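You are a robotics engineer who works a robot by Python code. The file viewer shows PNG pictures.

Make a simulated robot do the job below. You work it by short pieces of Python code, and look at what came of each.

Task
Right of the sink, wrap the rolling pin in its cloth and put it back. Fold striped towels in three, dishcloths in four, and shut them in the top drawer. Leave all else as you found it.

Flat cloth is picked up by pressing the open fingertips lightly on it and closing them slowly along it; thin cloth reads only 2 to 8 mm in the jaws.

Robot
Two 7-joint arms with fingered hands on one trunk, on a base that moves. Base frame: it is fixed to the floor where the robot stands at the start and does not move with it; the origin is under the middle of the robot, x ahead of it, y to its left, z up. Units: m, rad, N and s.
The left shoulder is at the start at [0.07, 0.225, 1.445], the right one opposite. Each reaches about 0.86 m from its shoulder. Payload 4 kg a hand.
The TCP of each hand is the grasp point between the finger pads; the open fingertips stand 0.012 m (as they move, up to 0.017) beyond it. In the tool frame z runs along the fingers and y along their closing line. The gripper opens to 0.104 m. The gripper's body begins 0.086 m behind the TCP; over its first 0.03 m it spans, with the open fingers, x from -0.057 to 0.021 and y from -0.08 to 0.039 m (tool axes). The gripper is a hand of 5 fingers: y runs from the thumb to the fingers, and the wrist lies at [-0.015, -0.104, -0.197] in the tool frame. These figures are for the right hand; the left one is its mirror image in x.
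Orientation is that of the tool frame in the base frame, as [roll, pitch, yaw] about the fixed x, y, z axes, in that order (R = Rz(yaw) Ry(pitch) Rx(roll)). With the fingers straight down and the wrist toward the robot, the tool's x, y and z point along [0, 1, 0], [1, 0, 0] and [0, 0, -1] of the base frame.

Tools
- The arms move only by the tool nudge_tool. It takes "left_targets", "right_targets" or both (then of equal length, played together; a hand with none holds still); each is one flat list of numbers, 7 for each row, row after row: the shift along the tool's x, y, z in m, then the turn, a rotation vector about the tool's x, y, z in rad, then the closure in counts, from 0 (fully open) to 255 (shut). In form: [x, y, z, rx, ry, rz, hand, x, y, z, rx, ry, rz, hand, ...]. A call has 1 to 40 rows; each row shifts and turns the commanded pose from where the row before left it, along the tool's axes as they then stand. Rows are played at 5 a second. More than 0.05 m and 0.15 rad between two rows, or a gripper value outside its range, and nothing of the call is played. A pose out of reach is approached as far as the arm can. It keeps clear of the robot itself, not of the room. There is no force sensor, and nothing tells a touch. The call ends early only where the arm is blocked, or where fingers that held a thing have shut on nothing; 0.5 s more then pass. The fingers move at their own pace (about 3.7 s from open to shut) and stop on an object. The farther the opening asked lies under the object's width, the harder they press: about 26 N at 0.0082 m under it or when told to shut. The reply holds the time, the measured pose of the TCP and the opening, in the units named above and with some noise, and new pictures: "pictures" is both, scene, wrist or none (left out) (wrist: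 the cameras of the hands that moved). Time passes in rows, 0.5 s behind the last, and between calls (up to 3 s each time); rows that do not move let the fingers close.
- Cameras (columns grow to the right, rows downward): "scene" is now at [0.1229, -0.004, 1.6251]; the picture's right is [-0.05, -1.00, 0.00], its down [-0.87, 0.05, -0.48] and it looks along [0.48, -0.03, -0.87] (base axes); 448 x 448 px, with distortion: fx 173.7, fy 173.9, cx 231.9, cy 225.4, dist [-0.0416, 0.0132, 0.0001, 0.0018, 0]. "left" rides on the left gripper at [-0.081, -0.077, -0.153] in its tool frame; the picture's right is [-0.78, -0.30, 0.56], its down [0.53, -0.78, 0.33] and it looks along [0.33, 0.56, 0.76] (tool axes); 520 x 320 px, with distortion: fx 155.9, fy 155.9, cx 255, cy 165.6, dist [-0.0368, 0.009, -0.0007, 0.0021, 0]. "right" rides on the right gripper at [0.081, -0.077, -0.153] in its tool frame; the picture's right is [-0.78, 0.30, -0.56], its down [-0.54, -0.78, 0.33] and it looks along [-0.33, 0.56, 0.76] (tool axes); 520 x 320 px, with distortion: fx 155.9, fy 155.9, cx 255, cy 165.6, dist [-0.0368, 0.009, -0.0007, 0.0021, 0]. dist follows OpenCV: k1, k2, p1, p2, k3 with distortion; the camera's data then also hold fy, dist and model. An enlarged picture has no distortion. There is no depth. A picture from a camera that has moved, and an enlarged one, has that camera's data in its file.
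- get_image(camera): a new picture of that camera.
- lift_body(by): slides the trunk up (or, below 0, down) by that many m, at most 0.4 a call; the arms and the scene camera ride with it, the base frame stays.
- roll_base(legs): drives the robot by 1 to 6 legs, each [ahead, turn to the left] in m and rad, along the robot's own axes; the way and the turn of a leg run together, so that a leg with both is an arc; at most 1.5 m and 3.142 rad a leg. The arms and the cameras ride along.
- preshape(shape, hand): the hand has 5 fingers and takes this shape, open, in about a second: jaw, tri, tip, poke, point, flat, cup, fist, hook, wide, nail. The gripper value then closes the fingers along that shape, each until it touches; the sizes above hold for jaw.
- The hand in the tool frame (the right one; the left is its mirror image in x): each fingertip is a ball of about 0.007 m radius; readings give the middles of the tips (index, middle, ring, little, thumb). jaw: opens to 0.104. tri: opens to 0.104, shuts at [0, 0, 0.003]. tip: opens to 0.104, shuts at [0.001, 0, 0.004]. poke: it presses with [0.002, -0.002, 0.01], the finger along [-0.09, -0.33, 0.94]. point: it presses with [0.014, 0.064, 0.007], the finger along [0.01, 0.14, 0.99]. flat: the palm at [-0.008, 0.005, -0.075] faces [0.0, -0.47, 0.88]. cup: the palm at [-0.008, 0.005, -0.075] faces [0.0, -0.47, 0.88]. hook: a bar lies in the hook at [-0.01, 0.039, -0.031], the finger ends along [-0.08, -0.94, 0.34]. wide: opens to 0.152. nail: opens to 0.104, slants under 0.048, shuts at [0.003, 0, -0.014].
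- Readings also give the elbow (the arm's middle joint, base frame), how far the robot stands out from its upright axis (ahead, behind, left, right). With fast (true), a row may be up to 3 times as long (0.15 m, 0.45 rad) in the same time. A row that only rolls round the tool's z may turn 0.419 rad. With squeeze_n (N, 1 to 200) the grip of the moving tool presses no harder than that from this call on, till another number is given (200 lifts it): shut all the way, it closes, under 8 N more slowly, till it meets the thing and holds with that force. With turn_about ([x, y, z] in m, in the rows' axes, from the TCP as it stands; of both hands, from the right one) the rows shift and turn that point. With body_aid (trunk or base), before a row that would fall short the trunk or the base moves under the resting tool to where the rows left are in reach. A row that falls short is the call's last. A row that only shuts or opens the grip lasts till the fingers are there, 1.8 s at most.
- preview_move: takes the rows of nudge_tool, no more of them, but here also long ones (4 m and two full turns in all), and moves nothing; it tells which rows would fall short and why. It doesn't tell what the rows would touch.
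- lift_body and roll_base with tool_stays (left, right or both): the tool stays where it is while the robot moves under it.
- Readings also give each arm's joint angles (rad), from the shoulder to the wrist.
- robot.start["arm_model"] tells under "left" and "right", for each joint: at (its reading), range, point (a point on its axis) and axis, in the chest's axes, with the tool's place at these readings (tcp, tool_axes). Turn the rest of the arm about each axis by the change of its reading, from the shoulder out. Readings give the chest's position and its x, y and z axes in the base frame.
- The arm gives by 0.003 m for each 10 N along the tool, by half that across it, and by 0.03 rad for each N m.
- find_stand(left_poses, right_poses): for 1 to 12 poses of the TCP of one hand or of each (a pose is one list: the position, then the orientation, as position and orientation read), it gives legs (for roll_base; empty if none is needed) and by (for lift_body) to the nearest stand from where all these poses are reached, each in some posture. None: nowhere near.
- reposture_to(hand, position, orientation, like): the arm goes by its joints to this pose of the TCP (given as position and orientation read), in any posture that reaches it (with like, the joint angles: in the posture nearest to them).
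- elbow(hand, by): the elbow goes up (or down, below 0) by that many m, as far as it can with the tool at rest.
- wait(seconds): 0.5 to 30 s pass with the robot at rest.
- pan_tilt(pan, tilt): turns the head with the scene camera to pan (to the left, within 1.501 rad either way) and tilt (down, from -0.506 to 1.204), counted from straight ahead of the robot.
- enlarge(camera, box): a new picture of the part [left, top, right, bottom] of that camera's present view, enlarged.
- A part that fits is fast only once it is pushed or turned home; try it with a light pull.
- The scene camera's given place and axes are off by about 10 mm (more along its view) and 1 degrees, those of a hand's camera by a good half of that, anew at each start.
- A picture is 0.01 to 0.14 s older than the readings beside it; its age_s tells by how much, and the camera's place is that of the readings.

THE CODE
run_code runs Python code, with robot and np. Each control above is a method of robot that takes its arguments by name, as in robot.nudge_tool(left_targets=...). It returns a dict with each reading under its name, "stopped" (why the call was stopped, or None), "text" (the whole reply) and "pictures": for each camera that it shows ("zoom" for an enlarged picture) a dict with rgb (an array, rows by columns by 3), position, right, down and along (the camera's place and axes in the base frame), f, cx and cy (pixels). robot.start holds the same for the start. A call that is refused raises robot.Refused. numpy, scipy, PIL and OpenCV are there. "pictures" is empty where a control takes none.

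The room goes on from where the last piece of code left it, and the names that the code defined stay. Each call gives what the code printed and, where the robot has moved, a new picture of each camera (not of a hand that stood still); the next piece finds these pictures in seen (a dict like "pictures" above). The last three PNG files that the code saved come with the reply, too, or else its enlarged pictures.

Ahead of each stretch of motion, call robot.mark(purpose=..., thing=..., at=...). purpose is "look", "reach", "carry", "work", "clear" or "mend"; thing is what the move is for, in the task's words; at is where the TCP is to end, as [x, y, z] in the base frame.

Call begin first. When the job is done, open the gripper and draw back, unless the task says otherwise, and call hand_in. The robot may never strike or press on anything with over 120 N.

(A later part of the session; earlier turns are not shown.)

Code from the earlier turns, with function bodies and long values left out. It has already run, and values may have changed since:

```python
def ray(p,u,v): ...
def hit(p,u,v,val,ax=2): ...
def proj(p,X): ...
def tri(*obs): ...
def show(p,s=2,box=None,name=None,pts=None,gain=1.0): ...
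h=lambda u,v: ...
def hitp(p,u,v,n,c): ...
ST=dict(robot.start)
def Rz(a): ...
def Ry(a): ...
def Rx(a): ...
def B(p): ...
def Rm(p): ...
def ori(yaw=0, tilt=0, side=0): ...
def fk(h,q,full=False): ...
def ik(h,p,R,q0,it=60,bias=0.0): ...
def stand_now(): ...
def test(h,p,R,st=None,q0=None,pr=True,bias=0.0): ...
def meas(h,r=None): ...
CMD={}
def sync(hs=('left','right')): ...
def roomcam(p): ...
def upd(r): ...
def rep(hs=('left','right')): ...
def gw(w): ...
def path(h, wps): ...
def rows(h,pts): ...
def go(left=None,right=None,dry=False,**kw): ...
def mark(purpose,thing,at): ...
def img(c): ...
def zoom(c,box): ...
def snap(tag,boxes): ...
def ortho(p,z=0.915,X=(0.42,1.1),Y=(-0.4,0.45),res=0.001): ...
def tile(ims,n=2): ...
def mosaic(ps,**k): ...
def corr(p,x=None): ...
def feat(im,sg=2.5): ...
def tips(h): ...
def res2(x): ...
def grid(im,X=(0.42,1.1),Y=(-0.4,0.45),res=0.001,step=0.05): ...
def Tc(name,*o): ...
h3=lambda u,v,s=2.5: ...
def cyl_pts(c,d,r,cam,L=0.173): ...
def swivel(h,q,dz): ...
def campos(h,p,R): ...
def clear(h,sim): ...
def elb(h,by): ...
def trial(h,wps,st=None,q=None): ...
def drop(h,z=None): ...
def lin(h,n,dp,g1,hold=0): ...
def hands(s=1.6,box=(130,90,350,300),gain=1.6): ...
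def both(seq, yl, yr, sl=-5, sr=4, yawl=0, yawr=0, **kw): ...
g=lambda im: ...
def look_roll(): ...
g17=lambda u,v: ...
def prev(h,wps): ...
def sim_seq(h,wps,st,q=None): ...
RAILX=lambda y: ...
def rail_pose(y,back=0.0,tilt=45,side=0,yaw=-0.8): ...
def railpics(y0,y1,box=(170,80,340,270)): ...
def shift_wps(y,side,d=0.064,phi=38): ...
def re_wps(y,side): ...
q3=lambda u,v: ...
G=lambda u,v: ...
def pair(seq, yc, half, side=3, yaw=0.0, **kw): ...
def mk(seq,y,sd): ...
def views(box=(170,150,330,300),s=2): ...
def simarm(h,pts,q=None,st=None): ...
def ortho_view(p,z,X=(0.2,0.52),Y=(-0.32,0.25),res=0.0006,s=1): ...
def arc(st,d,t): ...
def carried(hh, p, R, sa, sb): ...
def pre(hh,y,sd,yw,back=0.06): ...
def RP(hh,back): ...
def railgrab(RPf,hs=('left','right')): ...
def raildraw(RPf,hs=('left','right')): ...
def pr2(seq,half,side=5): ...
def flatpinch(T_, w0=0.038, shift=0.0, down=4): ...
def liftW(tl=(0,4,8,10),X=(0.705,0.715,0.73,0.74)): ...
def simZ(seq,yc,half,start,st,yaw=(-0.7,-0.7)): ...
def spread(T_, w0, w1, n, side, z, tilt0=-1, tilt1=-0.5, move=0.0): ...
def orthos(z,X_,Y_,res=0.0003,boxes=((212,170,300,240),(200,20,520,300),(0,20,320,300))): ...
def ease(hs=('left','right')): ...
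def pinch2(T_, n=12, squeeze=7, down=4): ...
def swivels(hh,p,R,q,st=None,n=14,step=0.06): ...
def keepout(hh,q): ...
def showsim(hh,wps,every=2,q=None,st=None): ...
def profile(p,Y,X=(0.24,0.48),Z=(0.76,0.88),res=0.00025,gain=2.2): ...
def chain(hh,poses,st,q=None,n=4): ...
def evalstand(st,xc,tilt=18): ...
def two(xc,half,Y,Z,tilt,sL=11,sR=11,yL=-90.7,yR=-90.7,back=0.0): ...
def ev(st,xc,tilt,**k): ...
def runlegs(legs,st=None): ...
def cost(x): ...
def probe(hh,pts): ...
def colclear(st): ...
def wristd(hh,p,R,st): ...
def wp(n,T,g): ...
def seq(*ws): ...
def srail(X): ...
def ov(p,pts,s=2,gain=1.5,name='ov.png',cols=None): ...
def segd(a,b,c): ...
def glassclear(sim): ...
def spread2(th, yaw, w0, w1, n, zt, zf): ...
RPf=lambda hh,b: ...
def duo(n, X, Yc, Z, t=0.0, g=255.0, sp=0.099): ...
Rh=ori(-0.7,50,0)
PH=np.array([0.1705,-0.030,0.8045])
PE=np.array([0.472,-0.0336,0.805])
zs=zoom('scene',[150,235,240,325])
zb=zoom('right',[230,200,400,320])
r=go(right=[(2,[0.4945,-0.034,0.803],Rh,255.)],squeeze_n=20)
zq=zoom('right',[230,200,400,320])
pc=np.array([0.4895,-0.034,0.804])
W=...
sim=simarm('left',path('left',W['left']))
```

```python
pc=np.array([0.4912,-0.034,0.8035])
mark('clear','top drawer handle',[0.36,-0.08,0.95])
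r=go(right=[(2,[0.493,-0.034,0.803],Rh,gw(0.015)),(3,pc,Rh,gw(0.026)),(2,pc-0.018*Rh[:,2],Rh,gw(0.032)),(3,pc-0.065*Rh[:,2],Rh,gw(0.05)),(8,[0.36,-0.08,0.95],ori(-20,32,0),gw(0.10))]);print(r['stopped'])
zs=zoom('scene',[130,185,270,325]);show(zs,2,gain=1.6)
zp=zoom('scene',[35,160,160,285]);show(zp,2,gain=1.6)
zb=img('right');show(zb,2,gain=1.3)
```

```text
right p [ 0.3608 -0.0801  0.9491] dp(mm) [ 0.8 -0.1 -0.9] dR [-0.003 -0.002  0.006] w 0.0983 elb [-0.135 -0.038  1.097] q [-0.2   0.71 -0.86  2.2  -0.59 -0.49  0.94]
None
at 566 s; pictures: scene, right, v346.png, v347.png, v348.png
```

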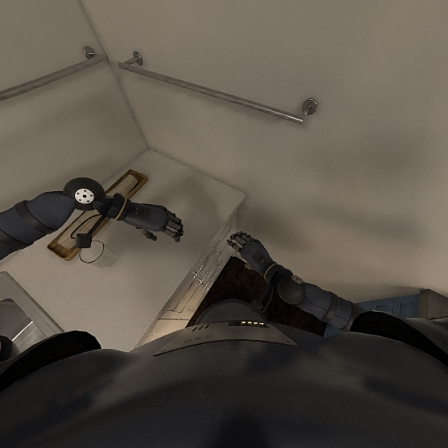

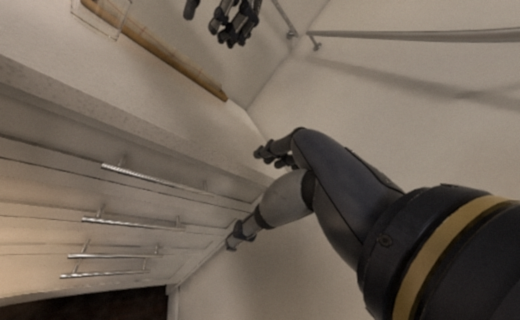

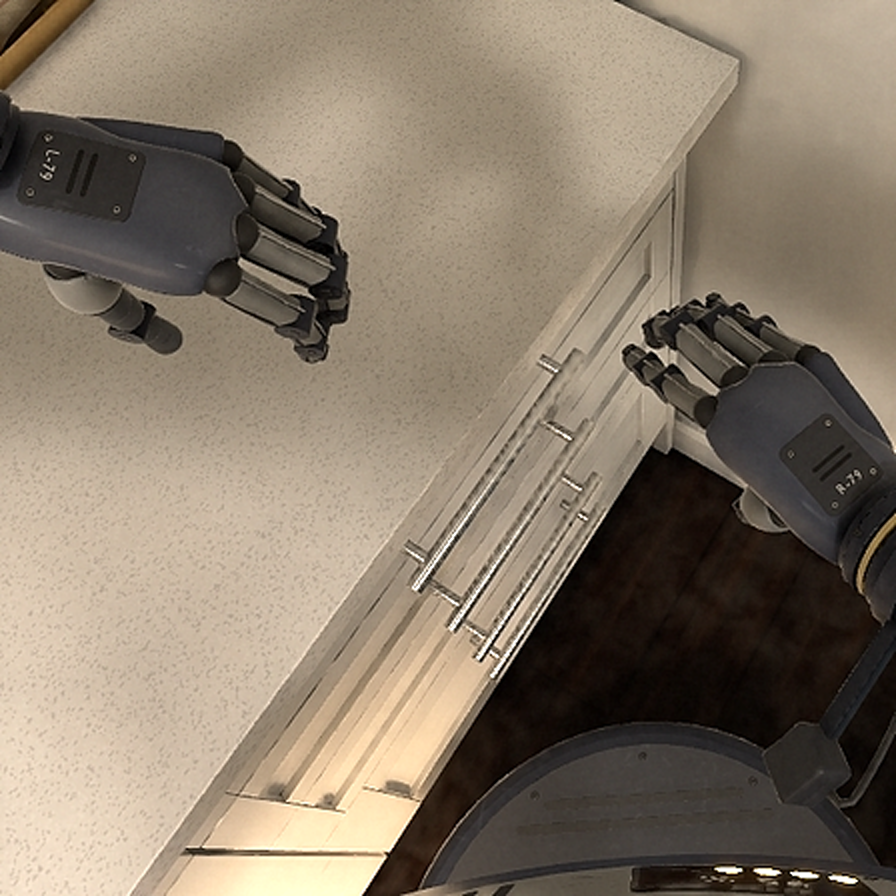

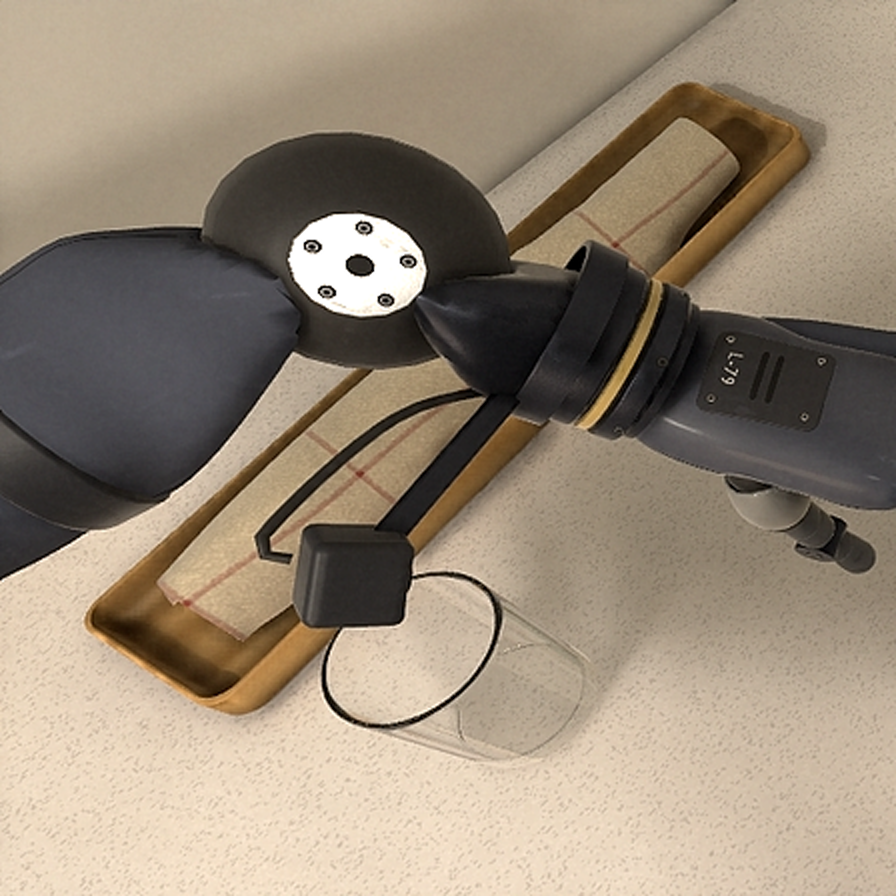

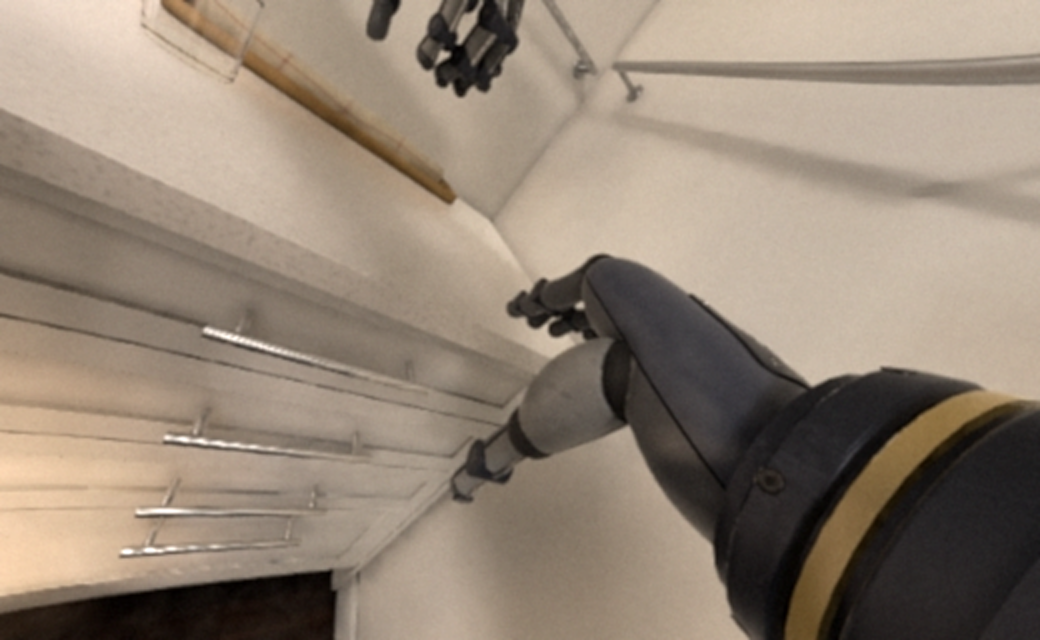

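```python
print('glass',hit(corr(zp),*h(412,650),1.012,2))
Tc('top handle left end',(zs,*h(415,591)),(zb,*h(204,331)));Tc('second handle left end',(zs,*h(452,631)),(zb,*h(164,439)))
print('tray',(hit(corr(zp),*h(88,620),0.935,2)+hit(corr(zp),*h(808,140),0.935,2))/2)
```

```text
glass [0.7642 0.1848 1.012 ]
top handle left end [0.485  0.0642 0.8092] [0.0013, 0.0013]
second handle left end [0.4844 0.0639 0.6649] [0.0015, 0.0015]
tray [0.9624 0.0437 0.935 ]
at 566 s; pictures: none, as the robot has not moved
```

Request:
hand_in()

```text
Handed in.
```

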